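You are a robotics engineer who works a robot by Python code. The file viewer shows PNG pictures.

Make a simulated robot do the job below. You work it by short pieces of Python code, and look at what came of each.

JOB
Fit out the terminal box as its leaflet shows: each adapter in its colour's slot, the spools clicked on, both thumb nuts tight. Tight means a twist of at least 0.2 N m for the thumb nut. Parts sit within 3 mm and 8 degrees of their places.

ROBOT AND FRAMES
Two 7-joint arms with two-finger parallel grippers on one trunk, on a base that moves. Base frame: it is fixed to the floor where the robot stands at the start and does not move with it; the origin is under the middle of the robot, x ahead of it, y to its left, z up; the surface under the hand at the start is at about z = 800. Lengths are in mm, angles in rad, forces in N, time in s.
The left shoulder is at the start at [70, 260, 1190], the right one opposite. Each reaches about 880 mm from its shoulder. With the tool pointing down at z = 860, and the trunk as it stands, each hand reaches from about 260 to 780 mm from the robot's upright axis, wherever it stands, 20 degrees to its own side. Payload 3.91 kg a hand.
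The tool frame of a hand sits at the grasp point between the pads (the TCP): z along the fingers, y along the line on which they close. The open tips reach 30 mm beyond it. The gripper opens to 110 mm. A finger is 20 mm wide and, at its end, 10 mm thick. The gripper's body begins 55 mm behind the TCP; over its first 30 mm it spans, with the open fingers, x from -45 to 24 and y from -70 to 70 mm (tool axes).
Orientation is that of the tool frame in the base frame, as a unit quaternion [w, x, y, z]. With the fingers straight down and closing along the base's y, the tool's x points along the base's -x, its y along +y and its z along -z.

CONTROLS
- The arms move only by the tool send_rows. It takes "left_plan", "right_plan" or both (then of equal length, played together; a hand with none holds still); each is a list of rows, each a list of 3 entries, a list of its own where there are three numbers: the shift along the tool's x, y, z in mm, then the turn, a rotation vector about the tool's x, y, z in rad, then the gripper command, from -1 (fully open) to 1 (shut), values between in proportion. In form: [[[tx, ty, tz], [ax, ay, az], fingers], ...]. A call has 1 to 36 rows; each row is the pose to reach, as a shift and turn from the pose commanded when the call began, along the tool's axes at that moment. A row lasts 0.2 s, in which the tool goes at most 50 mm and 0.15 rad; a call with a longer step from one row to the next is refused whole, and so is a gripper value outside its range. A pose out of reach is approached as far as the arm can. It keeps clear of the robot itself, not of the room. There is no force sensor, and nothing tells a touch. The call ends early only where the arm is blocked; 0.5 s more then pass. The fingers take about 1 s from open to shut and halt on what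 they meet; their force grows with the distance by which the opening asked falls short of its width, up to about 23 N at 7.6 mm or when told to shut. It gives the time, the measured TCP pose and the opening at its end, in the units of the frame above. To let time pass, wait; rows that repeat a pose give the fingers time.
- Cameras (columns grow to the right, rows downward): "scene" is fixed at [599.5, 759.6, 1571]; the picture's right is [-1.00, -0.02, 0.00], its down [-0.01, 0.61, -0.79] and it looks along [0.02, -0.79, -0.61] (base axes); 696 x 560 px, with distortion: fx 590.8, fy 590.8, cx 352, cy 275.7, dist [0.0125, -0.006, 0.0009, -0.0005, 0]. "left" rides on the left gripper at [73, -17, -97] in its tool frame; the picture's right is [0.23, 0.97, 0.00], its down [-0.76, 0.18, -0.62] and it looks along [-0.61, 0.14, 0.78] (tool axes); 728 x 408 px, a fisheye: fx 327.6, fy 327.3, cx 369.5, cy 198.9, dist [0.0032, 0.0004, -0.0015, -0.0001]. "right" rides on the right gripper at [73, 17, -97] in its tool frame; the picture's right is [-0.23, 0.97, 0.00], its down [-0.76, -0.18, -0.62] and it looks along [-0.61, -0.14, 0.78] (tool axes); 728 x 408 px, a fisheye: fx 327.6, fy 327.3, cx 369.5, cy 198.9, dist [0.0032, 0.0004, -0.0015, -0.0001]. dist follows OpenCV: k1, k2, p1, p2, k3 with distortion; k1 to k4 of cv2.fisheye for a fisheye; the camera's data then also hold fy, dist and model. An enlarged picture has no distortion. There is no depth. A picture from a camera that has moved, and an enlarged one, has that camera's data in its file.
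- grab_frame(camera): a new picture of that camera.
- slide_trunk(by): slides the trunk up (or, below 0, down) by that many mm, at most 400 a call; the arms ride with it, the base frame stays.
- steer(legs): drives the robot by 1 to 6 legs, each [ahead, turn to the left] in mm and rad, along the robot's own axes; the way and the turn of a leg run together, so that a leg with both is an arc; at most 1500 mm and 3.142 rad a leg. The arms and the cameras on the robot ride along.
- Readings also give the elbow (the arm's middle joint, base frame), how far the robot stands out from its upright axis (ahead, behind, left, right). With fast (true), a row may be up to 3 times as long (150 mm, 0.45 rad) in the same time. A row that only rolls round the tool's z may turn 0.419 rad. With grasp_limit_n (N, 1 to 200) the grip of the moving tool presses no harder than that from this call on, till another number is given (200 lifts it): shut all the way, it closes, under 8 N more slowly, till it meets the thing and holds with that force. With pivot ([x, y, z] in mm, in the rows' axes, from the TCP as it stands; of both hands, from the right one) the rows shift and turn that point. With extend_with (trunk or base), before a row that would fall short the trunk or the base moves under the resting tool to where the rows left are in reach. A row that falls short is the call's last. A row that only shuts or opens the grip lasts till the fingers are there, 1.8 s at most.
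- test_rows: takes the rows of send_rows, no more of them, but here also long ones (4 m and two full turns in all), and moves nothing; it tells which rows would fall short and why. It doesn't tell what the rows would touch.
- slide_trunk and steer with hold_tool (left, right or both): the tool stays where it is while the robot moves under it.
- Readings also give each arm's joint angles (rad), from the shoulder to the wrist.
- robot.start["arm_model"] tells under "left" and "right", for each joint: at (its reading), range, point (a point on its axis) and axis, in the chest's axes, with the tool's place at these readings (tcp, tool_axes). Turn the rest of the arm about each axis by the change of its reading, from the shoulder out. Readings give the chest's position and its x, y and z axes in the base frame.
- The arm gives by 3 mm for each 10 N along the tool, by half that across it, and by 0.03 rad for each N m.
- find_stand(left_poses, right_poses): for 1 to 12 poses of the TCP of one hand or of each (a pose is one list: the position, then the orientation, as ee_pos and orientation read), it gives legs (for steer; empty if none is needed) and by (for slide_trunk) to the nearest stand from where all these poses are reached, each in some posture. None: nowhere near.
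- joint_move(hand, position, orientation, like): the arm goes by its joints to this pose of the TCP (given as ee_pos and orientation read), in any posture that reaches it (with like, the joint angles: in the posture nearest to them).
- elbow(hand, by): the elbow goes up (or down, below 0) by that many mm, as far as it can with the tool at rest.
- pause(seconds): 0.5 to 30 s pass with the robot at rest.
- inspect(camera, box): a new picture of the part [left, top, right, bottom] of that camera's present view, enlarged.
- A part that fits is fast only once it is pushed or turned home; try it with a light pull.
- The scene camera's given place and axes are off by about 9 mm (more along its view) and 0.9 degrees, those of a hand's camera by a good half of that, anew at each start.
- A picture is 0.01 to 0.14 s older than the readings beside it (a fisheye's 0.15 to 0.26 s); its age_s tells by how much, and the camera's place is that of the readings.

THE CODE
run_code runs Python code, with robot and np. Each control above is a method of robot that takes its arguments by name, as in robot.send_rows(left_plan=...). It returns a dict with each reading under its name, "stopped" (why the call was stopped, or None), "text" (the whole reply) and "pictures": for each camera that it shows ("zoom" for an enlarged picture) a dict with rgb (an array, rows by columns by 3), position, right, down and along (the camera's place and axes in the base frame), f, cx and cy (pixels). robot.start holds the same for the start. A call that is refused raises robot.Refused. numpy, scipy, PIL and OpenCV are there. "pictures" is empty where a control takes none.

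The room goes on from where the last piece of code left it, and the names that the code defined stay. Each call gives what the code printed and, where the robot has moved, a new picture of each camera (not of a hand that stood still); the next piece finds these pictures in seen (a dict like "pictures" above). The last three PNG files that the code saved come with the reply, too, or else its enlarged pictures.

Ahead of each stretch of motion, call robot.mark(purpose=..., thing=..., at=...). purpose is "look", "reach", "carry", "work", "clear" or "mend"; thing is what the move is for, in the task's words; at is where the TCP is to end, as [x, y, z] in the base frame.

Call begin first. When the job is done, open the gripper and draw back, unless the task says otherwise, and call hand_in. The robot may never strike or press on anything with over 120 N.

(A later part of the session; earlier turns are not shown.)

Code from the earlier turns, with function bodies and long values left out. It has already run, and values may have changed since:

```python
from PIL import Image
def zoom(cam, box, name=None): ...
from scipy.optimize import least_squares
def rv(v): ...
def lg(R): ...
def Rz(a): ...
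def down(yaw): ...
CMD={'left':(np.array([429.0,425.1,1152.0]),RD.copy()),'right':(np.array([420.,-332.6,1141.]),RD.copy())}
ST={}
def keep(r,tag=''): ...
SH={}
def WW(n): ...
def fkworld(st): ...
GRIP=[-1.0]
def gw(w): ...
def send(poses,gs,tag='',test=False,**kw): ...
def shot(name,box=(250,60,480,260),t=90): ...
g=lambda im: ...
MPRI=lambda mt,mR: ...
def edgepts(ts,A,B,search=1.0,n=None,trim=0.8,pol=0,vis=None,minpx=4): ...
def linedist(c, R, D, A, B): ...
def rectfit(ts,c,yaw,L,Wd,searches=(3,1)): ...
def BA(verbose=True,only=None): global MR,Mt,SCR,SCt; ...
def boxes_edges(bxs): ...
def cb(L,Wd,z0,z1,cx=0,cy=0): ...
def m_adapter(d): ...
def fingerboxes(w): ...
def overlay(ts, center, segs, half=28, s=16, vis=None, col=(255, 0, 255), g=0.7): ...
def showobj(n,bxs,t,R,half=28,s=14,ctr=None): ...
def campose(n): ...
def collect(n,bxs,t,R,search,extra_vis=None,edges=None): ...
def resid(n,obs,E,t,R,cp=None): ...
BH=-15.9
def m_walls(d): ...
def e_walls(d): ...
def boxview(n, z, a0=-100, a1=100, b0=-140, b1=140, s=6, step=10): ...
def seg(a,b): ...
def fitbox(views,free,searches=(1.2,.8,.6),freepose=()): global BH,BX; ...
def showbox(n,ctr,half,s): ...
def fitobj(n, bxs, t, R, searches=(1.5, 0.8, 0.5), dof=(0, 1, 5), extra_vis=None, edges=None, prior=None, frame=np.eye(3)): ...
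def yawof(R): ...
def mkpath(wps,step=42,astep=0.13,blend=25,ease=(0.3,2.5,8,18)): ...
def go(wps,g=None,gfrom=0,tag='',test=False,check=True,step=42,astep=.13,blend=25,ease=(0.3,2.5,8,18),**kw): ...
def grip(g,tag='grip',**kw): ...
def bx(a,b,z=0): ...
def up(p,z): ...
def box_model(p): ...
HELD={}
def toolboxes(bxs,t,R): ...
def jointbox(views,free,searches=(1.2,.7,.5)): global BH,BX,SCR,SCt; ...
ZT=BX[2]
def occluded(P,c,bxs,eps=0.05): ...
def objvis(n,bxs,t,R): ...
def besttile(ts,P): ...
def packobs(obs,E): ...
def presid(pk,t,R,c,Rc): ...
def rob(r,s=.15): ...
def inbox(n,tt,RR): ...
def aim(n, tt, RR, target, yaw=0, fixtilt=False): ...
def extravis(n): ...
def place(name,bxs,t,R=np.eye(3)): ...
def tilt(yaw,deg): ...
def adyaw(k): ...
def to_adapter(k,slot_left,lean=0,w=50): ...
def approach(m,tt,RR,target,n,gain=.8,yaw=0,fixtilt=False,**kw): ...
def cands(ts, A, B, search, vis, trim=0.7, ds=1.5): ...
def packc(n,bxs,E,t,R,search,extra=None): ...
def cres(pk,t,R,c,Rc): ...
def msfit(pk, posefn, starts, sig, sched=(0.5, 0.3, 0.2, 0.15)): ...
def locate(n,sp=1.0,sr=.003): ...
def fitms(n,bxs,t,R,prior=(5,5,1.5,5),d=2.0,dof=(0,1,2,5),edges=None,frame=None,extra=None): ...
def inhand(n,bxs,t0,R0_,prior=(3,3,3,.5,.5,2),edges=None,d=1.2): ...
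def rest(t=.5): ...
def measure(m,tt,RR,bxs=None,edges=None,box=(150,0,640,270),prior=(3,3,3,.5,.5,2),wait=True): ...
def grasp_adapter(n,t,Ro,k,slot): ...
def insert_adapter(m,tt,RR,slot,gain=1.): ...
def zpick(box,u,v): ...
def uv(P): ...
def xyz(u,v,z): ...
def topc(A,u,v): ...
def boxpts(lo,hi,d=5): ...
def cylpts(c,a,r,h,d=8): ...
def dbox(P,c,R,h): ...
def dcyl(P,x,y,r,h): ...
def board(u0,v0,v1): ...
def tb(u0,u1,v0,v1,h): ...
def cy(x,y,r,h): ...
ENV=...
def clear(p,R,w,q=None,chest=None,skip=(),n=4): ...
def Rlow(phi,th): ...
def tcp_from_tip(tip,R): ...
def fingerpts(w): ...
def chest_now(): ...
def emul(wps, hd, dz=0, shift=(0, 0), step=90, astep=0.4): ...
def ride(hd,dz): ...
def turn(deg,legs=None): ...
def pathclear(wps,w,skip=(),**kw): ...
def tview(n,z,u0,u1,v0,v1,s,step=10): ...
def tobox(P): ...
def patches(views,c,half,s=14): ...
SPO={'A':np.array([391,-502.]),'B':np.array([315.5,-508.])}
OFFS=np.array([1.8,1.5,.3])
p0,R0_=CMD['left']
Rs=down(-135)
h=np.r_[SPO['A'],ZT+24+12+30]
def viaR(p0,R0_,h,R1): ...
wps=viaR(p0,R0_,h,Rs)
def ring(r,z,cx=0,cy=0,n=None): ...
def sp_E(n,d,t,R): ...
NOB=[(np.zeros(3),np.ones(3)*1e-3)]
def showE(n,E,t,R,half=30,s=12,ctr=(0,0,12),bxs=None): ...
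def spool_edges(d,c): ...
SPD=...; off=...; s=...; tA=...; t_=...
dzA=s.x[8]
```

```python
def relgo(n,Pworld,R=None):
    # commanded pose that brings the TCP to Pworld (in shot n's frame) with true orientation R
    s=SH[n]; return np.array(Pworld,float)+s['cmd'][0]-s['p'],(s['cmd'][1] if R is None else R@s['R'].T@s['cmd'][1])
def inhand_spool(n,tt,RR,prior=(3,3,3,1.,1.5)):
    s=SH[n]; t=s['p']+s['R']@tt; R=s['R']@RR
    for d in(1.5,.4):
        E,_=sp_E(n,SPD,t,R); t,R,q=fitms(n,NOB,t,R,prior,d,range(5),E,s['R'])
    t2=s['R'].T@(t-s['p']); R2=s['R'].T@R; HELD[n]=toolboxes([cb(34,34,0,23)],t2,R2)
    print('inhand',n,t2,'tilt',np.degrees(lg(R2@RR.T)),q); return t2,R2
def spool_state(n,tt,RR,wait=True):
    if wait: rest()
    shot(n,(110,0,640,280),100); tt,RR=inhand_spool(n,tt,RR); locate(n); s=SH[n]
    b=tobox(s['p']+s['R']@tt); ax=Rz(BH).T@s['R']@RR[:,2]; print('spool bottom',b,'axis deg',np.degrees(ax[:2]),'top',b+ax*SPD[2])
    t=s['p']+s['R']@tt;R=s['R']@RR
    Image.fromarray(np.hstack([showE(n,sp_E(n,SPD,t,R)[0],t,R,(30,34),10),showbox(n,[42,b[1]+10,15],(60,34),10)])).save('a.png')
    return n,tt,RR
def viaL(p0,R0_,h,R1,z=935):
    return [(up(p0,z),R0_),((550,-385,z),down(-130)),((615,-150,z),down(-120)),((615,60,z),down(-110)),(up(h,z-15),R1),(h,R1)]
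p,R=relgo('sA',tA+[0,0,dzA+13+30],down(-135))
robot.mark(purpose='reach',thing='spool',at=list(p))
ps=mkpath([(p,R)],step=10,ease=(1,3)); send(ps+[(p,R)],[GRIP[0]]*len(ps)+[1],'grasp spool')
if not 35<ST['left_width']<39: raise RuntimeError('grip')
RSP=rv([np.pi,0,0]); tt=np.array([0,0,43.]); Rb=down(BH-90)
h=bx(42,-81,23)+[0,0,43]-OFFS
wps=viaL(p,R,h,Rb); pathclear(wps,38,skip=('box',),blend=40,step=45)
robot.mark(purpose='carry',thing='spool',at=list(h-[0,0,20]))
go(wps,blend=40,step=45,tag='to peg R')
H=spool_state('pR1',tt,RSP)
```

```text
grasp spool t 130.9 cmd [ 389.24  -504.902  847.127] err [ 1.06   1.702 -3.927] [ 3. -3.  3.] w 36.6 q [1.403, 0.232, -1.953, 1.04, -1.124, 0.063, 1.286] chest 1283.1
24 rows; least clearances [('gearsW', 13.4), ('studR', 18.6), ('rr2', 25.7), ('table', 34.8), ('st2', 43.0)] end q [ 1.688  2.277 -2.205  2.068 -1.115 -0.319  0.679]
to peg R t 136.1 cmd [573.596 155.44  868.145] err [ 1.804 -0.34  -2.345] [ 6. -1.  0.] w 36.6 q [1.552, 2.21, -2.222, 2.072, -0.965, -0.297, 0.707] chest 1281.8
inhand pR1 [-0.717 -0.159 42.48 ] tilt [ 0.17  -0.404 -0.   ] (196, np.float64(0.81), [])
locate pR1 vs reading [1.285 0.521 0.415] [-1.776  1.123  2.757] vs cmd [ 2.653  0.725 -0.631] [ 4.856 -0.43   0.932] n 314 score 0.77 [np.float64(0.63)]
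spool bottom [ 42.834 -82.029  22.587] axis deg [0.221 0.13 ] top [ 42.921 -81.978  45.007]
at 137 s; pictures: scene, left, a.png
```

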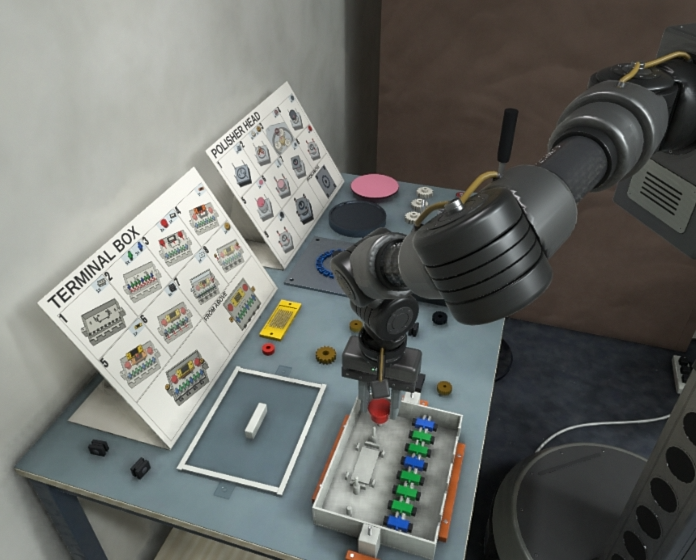

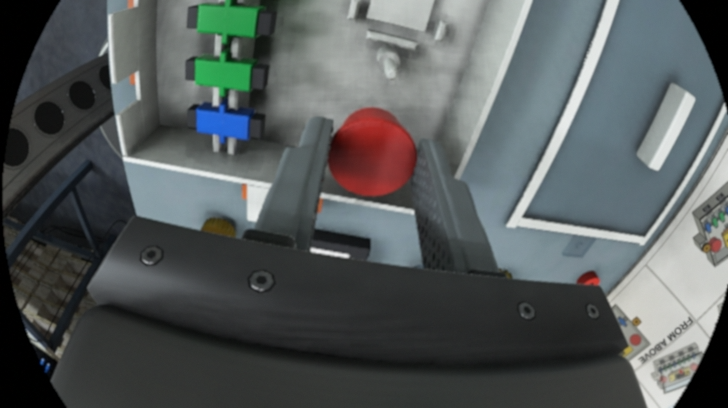

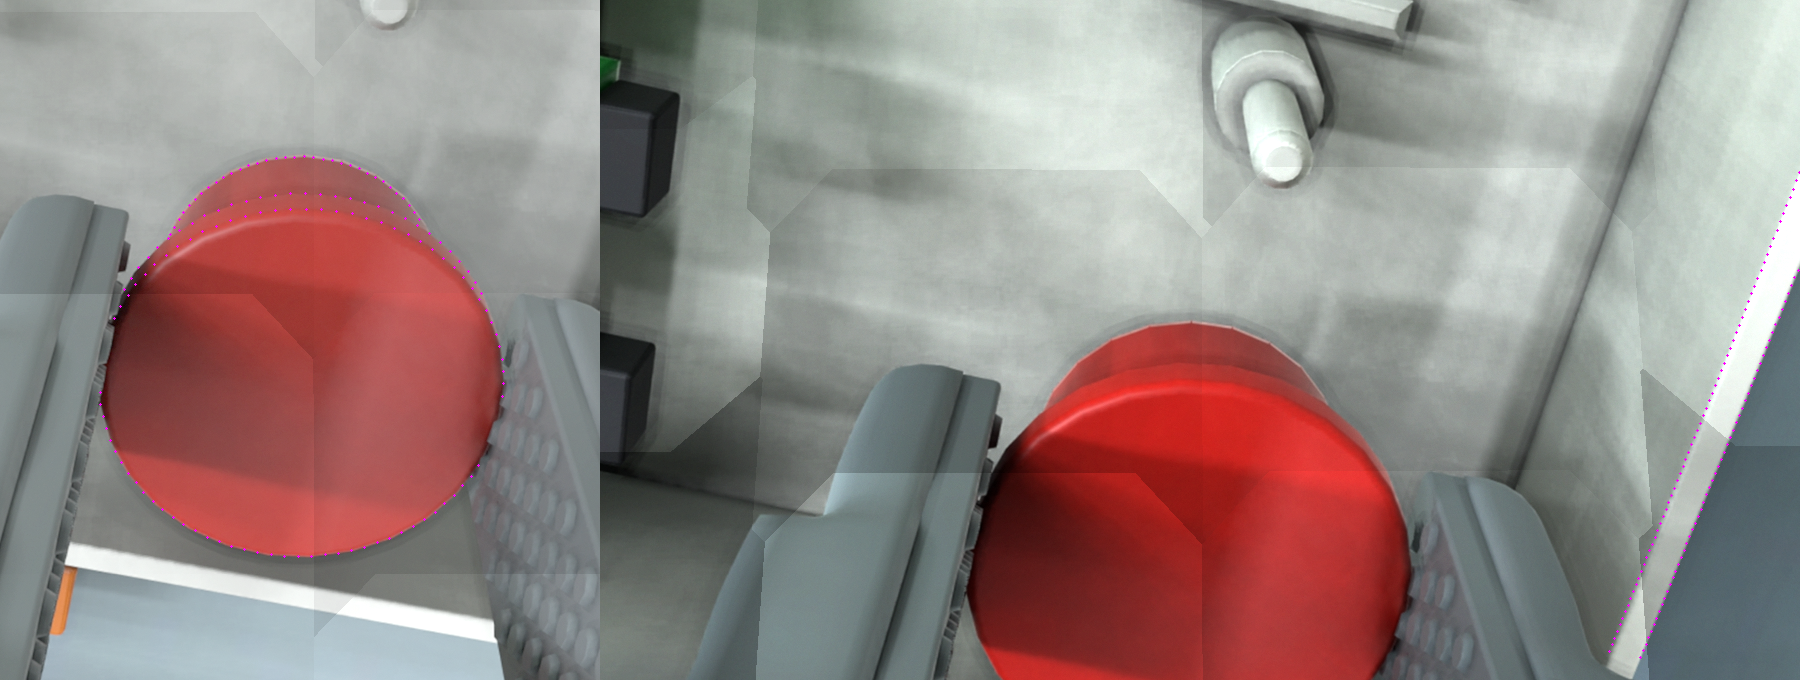

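```python
def shift_to(n,tt,target,gain=1.):
    s=SH[n]; d=bx(*target)-(s['p']+s['R']@tt); d[:2]*=gain; return s['cmd'][0]+d
def slide(p,fr=(.4,.75,.94,1),tag='move',R=None):
    p0,R0_=CMD['left']; R=R0_ if R is None else R
    ps=[(np.r_[p[:2],p0[2]+f*(p[2]-p0[2])],R) for f in fr]; return send(ps,[GRIP[0]]*len(ps),tag)
slide(shift_to(H[0],H[1],(42,-81,18.6),.8))
H=spool_state('pR2',H[1],H[2])
```

```text
move t 137.5 cmd [573.176 156.413 864.158] err [ 2.024  2.387 -0.458] [ 6. -1. -2.] w 36.6 q [1.557, 2.211, -2.238, 2.065, -0.955, -0.298, 0.695] chest 1281.8
inhand pR2 [-0.736 -0.15  42.507] tilt [-0.018 -0.021  0.   ] (196, np.float64(0.81), [])
locate pR2 vs reading [ 0.987 -0.353 -0.162] [-1.187  1.637  2.668] vs cmd [ 2.406  1.887 -0.19 ] [ 4.599 -0.375  1.084] n 321 score 0.78 [np.float64(0.6)]
spool bottom [ 41.624 -80.184  19.013] axis deg [0.202 0.166] top [ 41.703 -80.119  41.433]
at 138 s; pictures: scene, left, a.png
```

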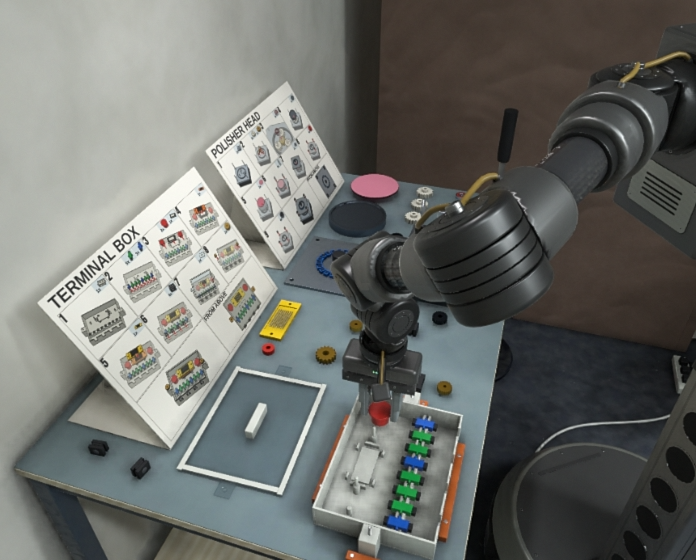

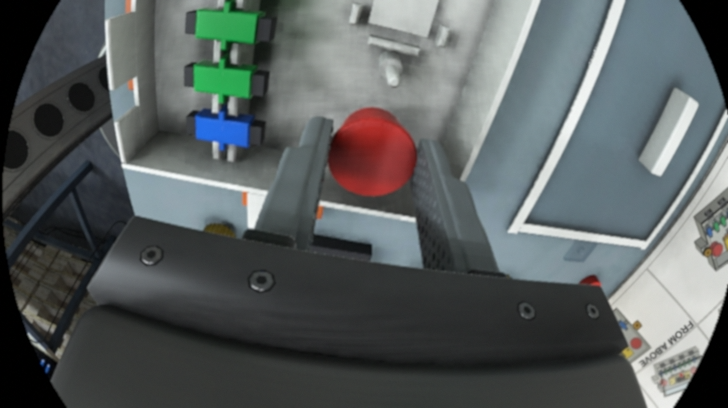

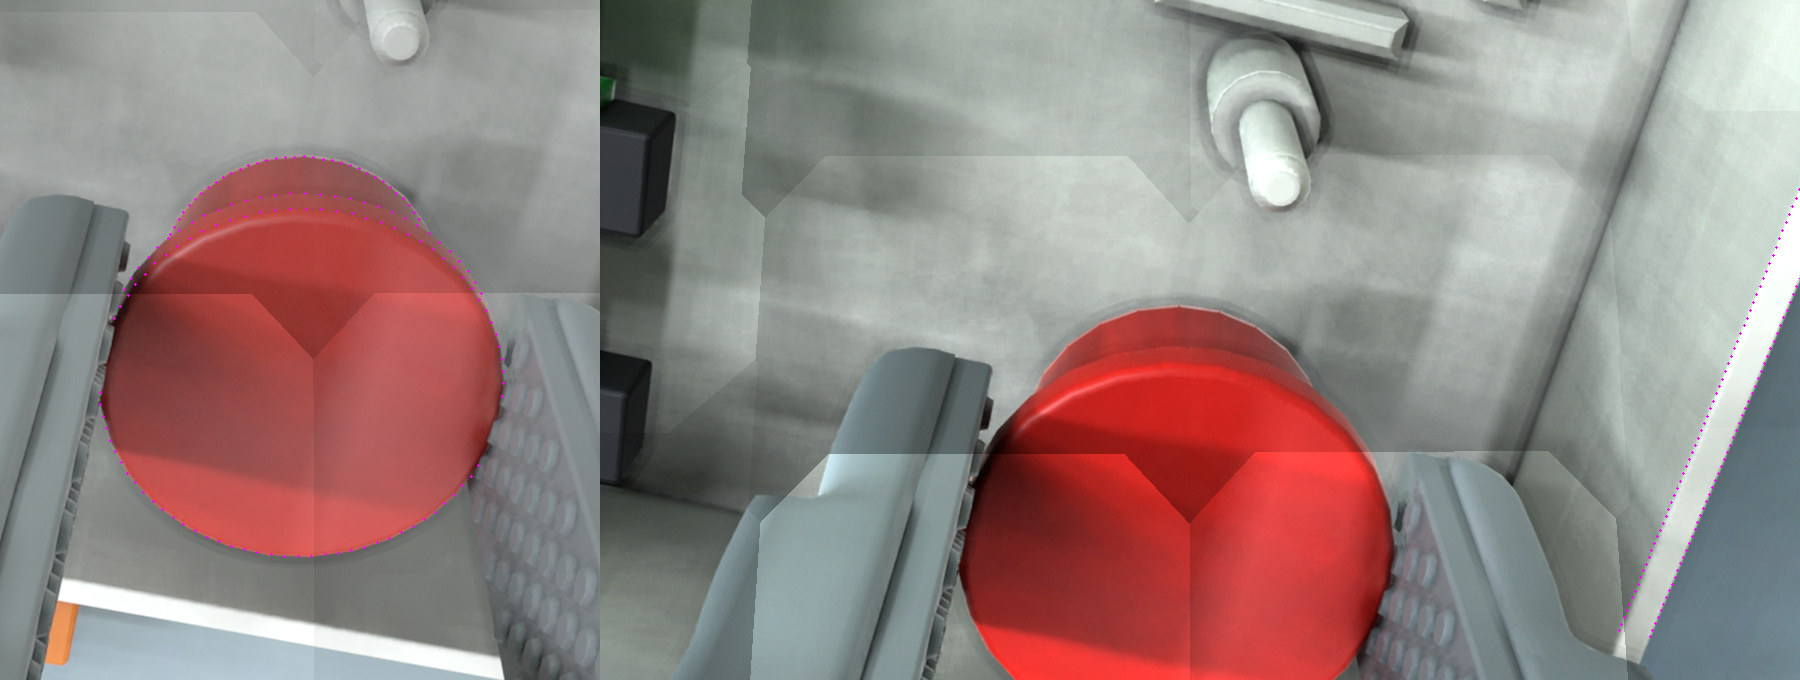

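```python
p=shift_to(H[0],H[1],(42,-81,3.2),.9); p0,R0_=CMD['left']; dz=p0[2]-p[2]
robot.mark(purpose='work',thing='spool',at=list(p))
ps=[(p+[0,0,z],R0_) for z in (dz-.3,dz-1.3,12.5,10,7,4,1.5,0)]
send(ps,[1]*len(ps),'onto peg')
H=spool_state('pR3',H[1],H[2],wait=False)
```

```text
onto peg t 139.9 cmd [573.303 155.614 848.344] err [ 1.997  2.186 -0.544] [ 6. -1.  0.] w 36.6 q [1.616, 2.206, -2.307, 2.028, -0.937, -0.319, 0.668] chest 1282.9
inhand pR3 [-0.771 -0.136 42.592] tilt [-0.009  0.032 -0.   ] (196, np.float64(0.77), [])
locate pR3 vs reading [ 0.732 -0.548  2.104] [-0.038  1.859  1.13 ] vs cmd [2.385 1.698 2.52 ] [ 4.945 -0.078  1.26 ] n 279 score 0.77 [np.float64(0.5)]
spool bottom [ 41.991 -81.13    5.824] axis deg [0.214 0.12 ] top [ 42.075 -81.083  28.244]
at 140 s; pictures: scene, left, a.png
```

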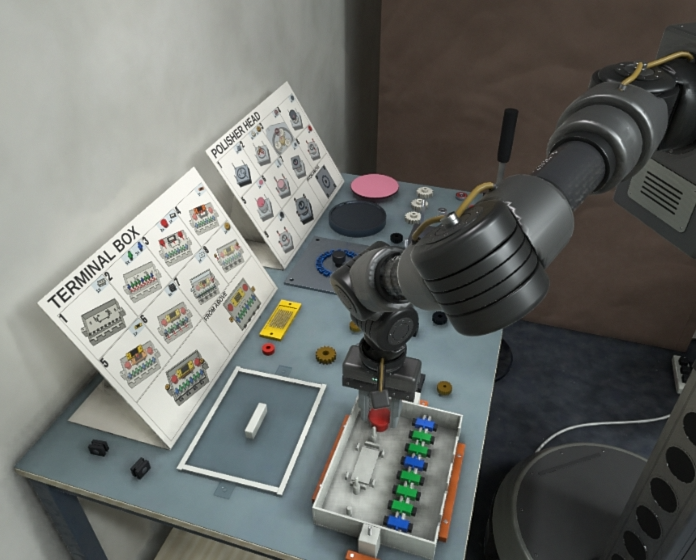

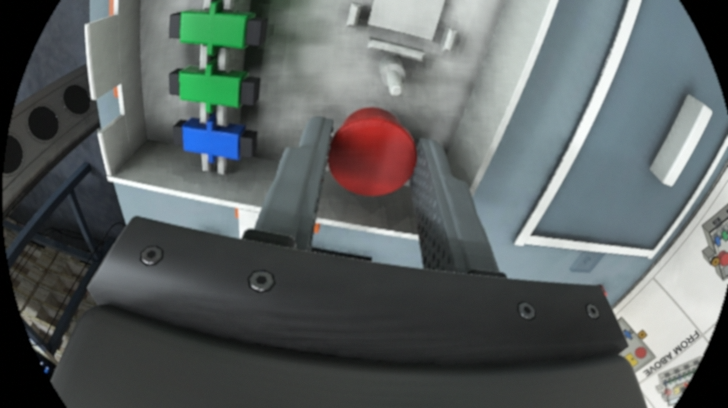

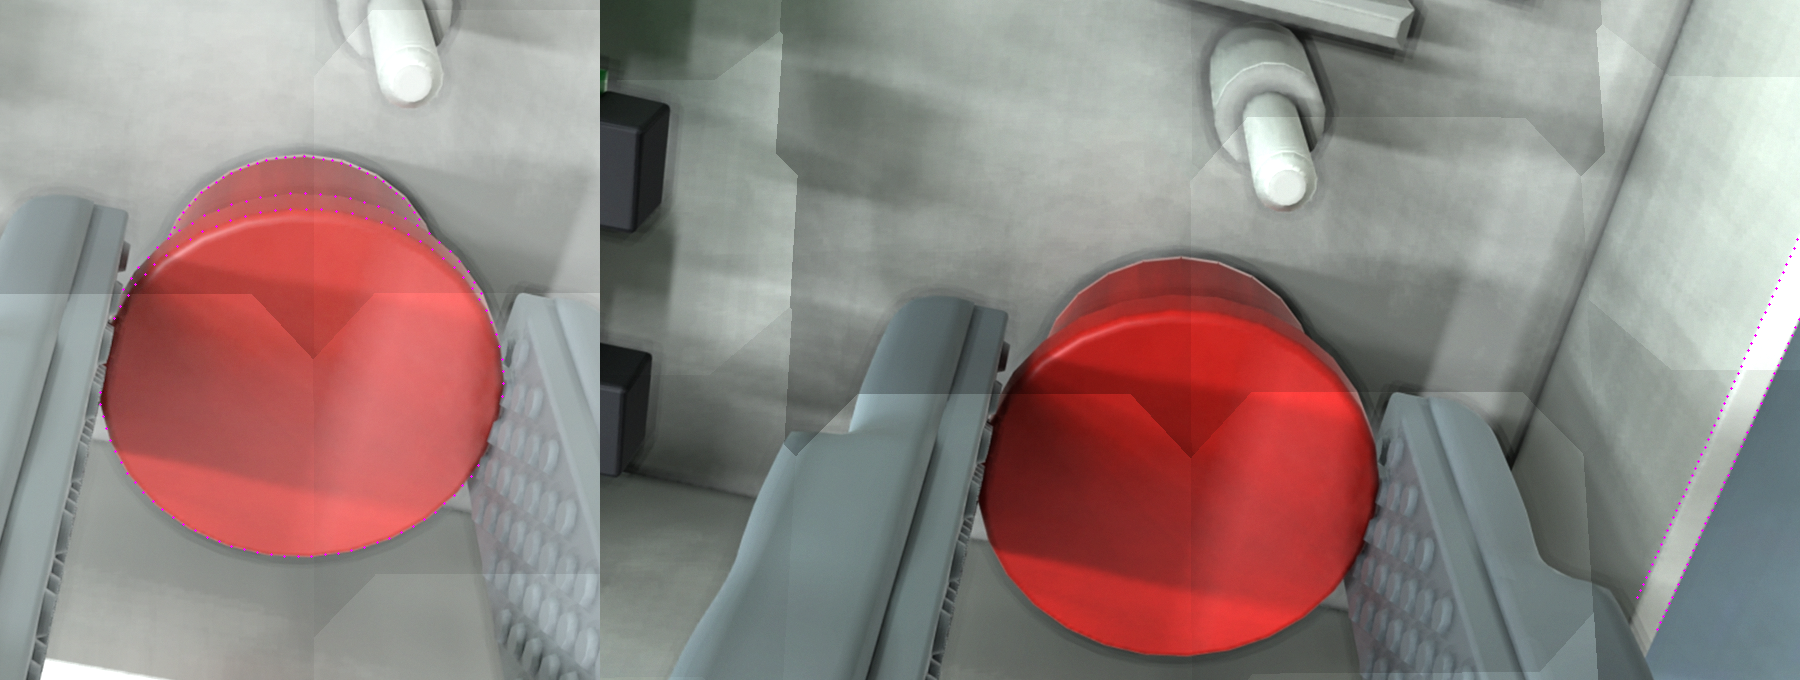

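```python
p0,R0_=CMD['left']
robot.mark(purpose='work',thing='spool',at=list(p0-[0,0,1]))
send([(p0-[0,0,z],R0_) for z in (1.5,3.2,5)],[1]*3,'press')
H=spool_state('pR4',H[1],H[2])
```

```text
press t 140.8 cmd [573.303 155.614 843.344] err [1.897 0.886 4.356] [ 2. -3.  0.] w 36.6 q [1.62, 2.204, -2.314, 2.021, -0.93, -0.318, 0.663] chest 1284.1
inhand pR4 [-0.838 -0.114 42.53 ] tilt [-0.08 -0.2   0.  ] (196, np.float64(0.79), [])
locate pR4 vs reading [ 1.112  0.74  -0.157] [-0.253  0.896  1.089] vs cmd [2.452 1.645 4.577] [ 2.892 -1.291  1.875] n 262 score 0.8 [np.float64(0.57)]
spool bottom [ 42.166 -81.3     2.944] axis deg [0.035 0.414] top [ 42.179 -81.139  25.364]
at 141 s; pictures: scene, a.png
```

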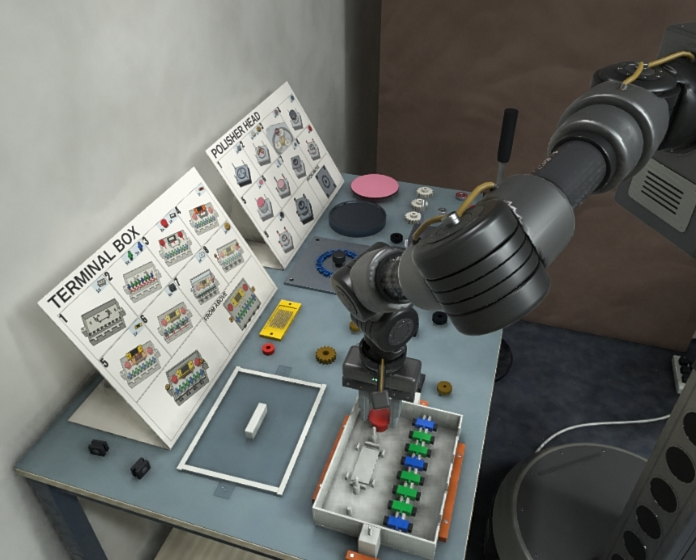

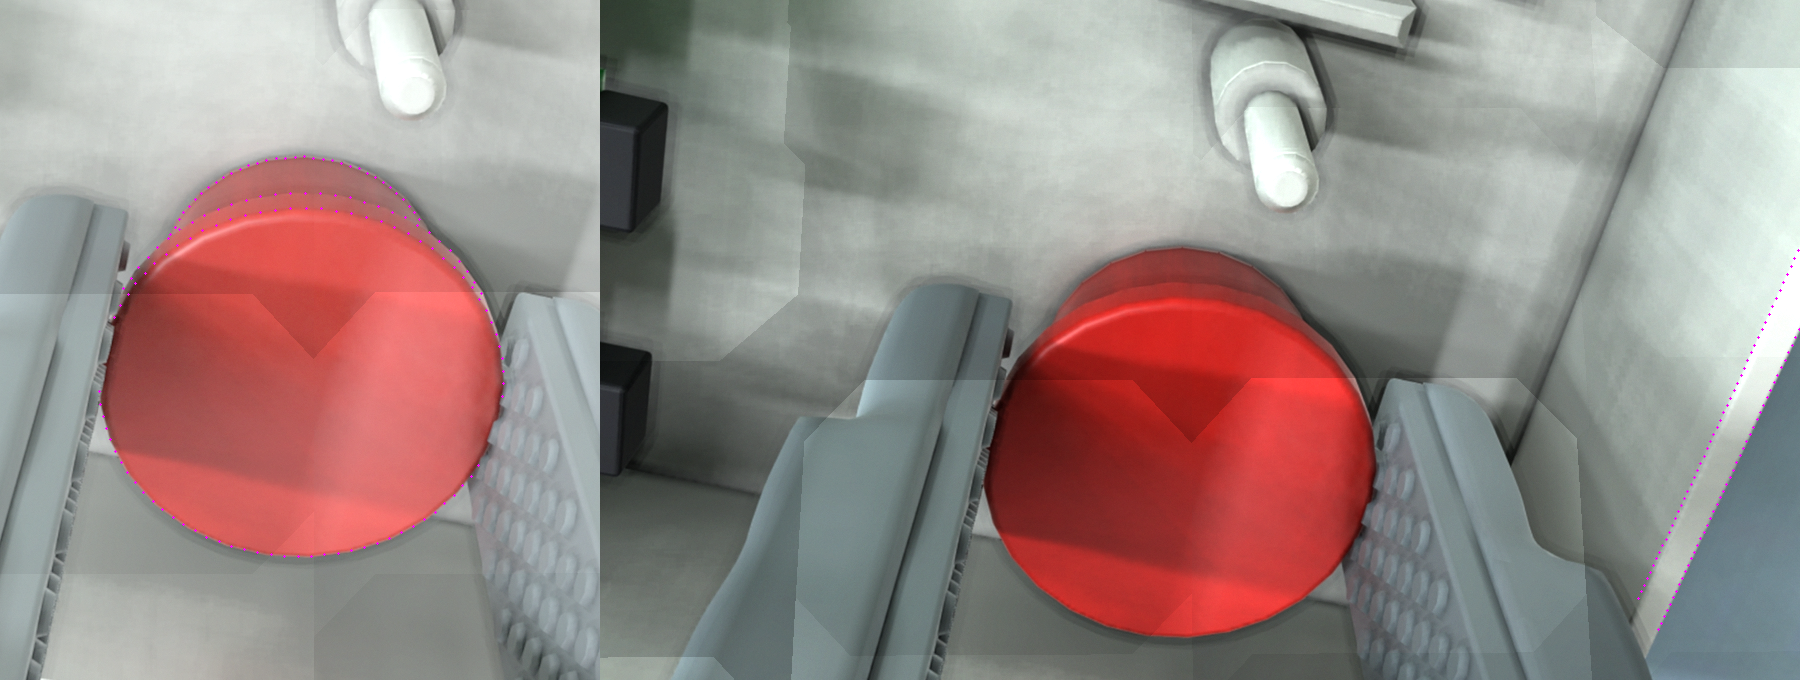

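```python
p0,R0_=CMD['left']
send([(p0+[0,0,z],R0_) for z in (3,6,7.7)],[1]*3,'pull')
H=spool_state('pR5',H[1],H[2])
```

```text
pull t 142.3 cmd [573.303 155.614 851.044] err [ 2.397  1.886 -0.844] [ 1. -2.  0.] w 36.9 q [1.606, 2.206, -2.297, 2.033, -0.937, -0.314, 0.672] chest 1284.1
inhand pR5 [-1.109 -0.047 42.528] tilt [-0.198 -0.747  0.   ] (200, np.float64(0.78), [])
locate pR5 vs reading [ 0.439  0.108 -2.54 ] [8.579 2.877 1.951] vs cmd [ 2.569  1.503 -2.974] [13.518  0.503  0.864] n 268 score 0.82 [np.float64(0.49)]
spool bottom [ 42.187 -81.261   3.088] axis deg [0.101 0.603] top [ 42.226 -81.025  25.506]
at 143 s; pictures: scene, a.png
```

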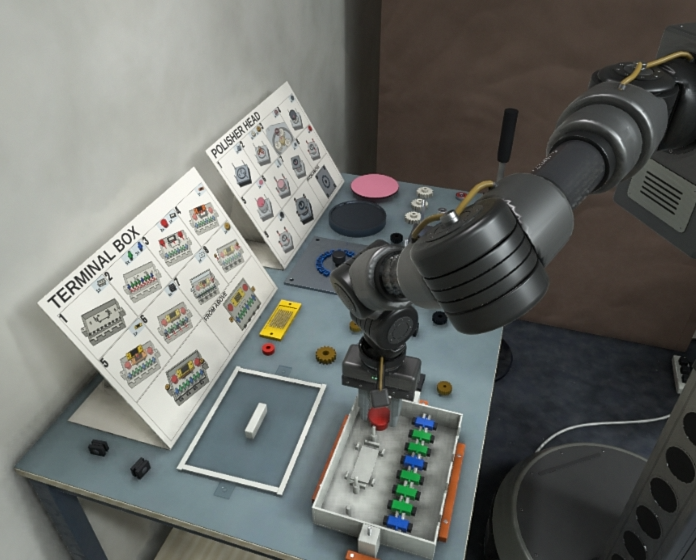

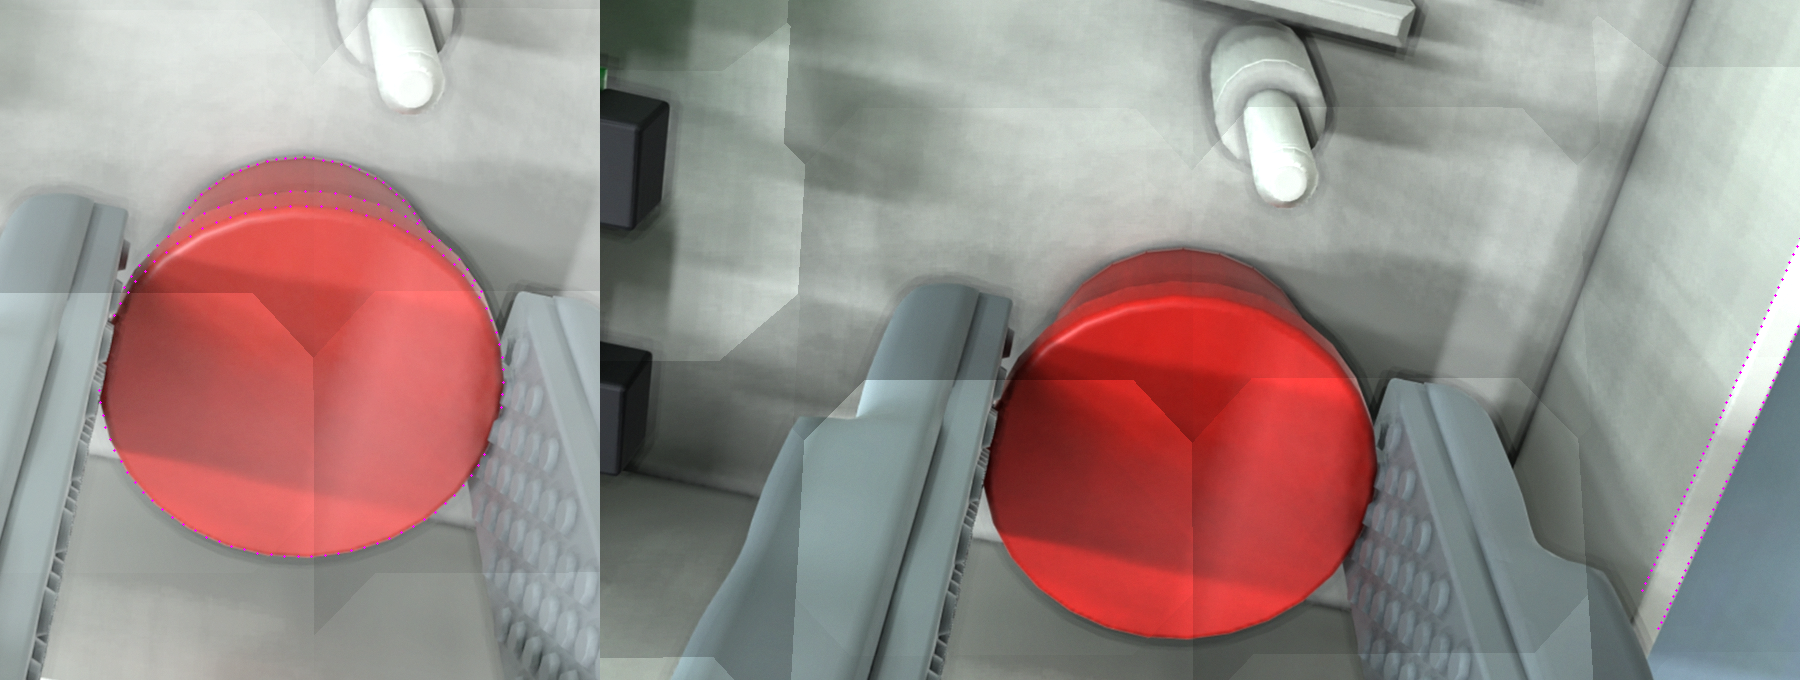

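```python
p0,R0_=CMD['left']
send([(p0+[0,0,z],R0_) for z in (1.3,2.5)],[1]*2,'pull')
H=spool_state('pR6',H[1],H[2])
```

```text
pull t 143.6 cmd [573.303 155.614 853.544] err [ 2.297  0.586 -1.144] [ 1. -2. -2.] w 36.9 q [1.6, 2.208, -2.288, 2.037, -0.939, -0.312, 0.674] chest 1284.1
inhand pR6 [-1.285 -0.01  42.527] tilt [-0.096 -0.495  0.   ] (191, np.float64(0.79), [])
locate pR6 vs reading [ 0.079  0.875 -0.842] [ 4.304 -3.371 10.948] vs cmd [ 1.531  2.381 -1.843] [ 8.407 -5.544  9.384] n 212 score 0.5 [np.float64(0.48)]
spool bottom [ 41.303 -81.013   6.719] axis deg [-0.421  1.283] top [ 41.138 -80.511  29.133]
at 144 s; pictures: scene, a.png
```

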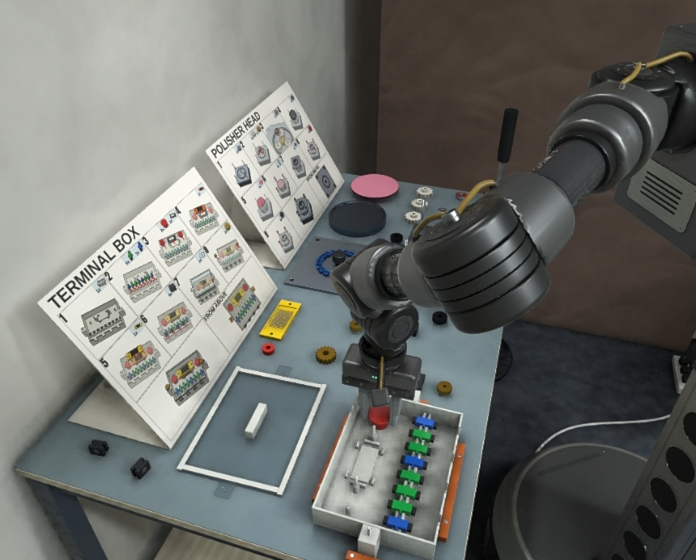

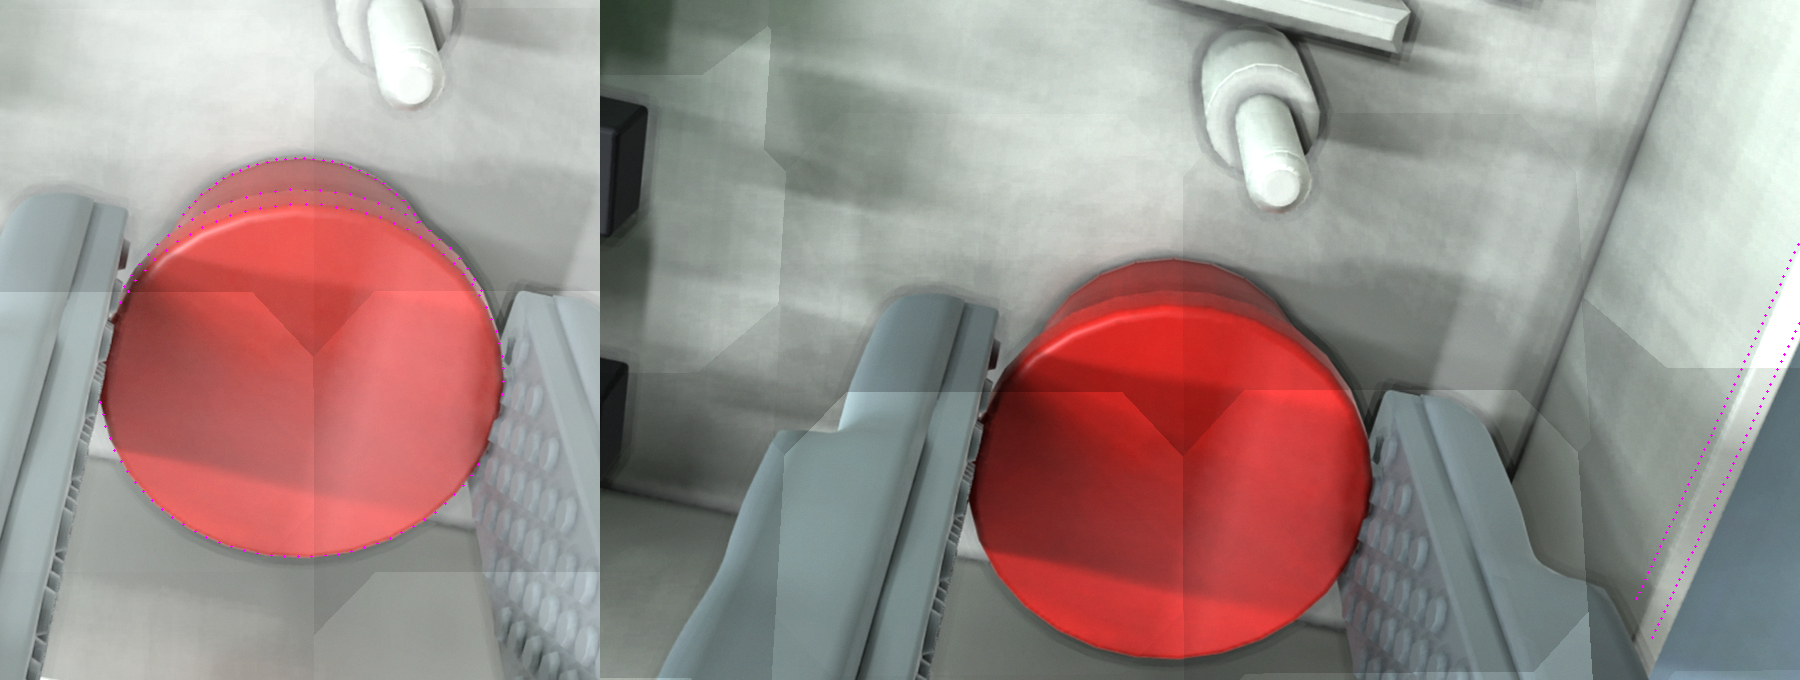

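```python
import inspect as _I
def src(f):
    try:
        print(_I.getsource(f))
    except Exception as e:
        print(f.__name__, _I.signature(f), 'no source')
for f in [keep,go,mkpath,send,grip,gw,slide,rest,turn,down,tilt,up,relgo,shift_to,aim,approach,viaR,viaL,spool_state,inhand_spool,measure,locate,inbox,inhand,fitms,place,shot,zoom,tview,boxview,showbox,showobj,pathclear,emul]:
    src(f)
print(CMD['left'],GRIP,H)
print(ENV.keys())
```

```text
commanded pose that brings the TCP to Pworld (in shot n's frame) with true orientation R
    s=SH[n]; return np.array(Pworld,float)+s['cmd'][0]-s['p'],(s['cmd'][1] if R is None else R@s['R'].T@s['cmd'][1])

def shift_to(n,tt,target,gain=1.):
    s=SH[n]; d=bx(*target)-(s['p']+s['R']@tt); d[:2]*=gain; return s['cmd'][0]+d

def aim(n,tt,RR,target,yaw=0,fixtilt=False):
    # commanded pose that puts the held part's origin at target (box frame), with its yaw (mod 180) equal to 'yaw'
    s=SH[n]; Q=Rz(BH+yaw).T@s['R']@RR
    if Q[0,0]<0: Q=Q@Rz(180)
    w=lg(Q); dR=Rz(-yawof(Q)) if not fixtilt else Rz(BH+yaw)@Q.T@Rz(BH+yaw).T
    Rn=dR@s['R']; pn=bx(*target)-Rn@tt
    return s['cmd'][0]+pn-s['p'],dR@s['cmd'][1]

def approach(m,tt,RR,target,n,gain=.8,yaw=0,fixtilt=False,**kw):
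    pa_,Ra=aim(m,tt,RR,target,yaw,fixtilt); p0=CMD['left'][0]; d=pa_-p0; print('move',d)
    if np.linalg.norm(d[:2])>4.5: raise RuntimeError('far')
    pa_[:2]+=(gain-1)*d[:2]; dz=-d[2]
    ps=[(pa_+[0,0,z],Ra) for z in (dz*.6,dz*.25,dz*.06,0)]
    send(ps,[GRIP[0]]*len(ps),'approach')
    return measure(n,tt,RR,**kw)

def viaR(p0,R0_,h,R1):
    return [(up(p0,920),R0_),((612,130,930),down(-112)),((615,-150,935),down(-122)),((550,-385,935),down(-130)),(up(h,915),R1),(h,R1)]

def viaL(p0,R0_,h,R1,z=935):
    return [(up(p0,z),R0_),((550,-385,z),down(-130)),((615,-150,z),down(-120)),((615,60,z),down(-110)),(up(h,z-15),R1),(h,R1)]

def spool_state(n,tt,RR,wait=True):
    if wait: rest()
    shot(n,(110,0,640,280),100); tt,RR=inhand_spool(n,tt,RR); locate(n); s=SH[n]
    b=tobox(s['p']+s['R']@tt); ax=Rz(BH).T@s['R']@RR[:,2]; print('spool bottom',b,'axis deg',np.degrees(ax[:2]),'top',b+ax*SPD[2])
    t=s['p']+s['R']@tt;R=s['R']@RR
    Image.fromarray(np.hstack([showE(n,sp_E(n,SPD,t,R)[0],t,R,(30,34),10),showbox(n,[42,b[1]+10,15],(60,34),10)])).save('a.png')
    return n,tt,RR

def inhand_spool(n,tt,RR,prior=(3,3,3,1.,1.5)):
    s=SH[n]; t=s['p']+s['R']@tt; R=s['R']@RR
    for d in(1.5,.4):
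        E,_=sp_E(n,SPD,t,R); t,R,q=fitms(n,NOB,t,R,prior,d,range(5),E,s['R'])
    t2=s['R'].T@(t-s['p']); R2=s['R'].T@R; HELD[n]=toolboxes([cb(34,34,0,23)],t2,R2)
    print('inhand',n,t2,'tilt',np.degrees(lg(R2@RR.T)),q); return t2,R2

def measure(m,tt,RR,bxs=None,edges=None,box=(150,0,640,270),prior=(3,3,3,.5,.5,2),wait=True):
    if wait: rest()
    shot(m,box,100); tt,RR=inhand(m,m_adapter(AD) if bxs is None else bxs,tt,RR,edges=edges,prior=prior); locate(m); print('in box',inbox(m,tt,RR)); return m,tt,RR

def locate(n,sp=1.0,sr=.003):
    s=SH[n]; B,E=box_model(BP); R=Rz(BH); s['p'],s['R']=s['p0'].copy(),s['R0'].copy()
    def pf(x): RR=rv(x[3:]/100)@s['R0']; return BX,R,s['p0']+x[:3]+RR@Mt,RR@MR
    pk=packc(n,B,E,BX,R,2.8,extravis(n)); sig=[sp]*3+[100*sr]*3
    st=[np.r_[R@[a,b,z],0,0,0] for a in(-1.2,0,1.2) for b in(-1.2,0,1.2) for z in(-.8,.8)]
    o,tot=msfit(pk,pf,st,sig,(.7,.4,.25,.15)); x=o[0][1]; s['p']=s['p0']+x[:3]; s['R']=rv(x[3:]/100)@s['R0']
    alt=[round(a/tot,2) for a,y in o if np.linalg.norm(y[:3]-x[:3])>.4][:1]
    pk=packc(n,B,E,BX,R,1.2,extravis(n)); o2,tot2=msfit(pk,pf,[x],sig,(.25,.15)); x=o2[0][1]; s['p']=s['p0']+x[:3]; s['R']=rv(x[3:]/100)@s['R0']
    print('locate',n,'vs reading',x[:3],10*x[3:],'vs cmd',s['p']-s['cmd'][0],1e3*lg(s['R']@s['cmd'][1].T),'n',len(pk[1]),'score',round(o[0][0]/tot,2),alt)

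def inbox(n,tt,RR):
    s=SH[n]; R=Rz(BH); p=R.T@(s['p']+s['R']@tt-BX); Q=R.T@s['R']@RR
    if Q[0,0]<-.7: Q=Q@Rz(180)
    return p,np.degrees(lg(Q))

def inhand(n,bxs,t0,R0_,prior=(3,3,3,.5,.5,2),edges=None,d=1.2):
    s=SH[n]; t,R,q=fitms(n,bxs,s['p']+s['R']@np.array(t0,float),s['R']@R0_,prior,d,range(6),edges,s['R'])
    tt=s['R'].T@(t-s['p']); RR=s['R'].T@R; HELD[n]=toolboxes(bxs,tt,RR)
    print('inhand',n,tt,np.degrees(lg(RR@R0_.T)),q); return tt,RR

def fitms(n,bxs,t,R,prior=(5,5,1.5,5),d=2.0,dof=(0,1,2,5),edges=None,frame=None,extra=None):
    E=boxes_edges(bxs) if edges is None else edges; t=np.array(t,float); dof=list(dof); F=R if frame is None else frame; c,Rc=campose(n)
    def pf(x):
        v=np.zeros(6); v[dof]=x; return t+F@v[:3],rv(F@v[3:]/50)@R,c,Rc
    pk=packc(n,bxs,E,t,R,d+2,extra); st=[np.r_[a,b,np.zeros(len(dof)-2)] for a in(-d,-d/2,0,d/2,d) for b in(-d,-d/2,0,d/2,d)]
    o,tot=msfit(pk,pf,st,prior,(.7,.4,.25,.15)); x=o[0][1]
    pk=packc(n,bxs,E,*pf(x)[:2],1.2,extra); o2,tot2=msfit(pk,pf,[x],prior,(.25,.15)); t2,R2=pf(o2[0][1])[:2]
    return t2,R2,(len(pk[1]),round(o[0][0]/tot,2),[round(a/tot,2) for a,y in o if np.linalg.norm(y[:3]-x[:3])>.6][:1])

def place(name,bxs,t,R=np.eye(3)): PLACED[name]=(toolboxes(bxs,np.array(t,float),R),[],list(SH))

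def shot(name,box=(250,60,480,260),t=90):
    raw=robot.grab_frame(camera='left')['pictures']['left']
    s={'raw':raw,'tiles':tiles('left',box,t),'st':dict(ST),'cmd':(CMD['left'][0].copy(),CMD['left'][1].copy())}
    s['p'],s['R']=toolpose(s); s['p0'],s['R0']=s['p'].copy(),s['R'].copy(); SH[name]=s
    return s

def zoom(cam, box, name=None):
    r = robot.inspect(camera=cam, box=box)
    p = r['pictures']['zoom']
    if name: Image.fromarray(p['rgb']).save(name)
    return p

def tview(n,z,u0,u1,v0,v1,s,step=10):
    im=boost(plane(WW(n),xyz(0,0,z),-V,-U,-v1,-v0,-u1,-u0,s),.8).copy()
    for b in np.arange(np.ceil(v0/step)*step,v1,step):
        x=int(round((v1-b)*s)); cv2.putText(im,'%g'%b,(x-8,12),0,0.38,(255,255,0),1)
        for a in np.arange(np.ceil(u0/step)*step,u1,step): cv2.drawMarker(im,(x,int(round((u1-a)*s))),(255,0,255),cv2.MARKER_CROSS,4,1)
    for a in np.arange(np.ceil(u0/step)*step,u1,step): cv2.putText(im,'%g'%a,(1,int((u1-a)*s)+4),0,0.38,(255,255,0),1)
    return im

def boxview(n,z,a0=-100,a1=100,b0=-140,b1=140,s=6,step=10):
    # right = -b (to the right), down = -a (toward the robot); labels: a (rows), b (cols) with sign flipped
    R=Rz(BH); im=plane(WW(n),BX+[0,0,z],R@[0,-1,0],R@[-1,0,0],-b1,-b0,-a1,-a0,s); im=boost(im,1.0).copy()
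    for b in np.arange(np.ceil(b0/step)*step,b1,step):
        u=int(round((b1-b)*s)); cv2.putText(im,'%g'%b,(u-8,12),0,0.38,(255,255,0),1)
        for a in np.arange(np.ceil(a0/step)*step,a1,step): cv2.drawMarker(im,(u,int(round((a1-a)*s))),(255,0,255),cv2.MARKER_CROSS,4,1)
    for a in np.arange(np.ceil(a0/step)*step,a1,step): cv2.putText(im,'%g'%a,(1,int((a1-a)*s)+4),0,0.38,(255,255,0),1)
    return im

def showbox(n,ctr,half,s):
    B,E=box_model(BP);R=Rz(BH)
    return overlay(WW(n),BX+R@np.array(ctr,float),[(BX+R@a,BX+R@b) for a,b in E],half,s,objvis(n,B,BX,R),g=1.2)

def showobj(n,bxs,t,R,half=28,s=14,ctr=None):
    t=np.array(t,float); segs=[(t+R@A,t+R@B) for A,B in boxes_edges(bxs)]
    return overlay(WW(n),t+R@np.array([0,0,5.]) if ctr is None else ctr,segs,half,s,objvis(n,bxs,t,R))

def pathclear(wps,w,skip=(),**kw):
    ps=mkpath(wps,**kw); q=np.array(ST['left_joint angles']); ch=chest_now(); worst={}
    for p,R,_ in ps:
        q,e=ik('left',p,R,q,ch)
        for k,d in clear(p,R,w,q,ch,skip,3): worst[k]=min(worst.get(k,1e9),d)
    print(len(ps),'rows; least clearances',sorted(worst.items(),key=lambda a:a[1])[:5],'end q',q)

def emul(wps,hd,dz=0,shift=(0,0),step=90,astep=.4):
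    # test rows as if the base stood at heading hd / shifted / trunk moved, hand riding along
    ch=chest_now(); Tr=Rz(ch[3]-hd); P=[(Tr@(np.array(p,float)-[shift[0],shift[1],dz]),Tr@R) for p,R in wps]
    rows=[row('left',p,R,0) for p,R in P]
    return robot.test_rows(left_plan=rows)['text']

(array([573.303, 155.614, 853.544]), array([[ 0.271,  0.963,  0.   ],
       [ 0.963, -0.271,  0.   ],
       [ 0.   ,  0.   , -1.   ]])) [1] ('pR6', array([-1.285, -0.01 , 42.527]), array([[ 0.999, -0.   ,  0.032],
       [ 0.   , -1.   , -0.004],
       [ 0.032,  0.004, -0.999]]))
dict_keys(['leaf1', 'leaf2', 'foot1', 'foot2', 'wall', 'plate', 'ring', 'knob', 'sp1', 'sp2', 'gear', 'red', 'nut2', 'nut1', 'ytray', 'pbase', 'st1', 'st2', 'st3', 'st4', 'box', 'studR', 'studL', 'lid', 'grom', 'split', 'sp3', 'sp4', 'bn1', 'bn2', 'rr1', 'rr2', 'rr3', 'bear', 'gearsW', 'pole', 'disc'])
at 144 s; pictures: none, as the robot has not moved
```

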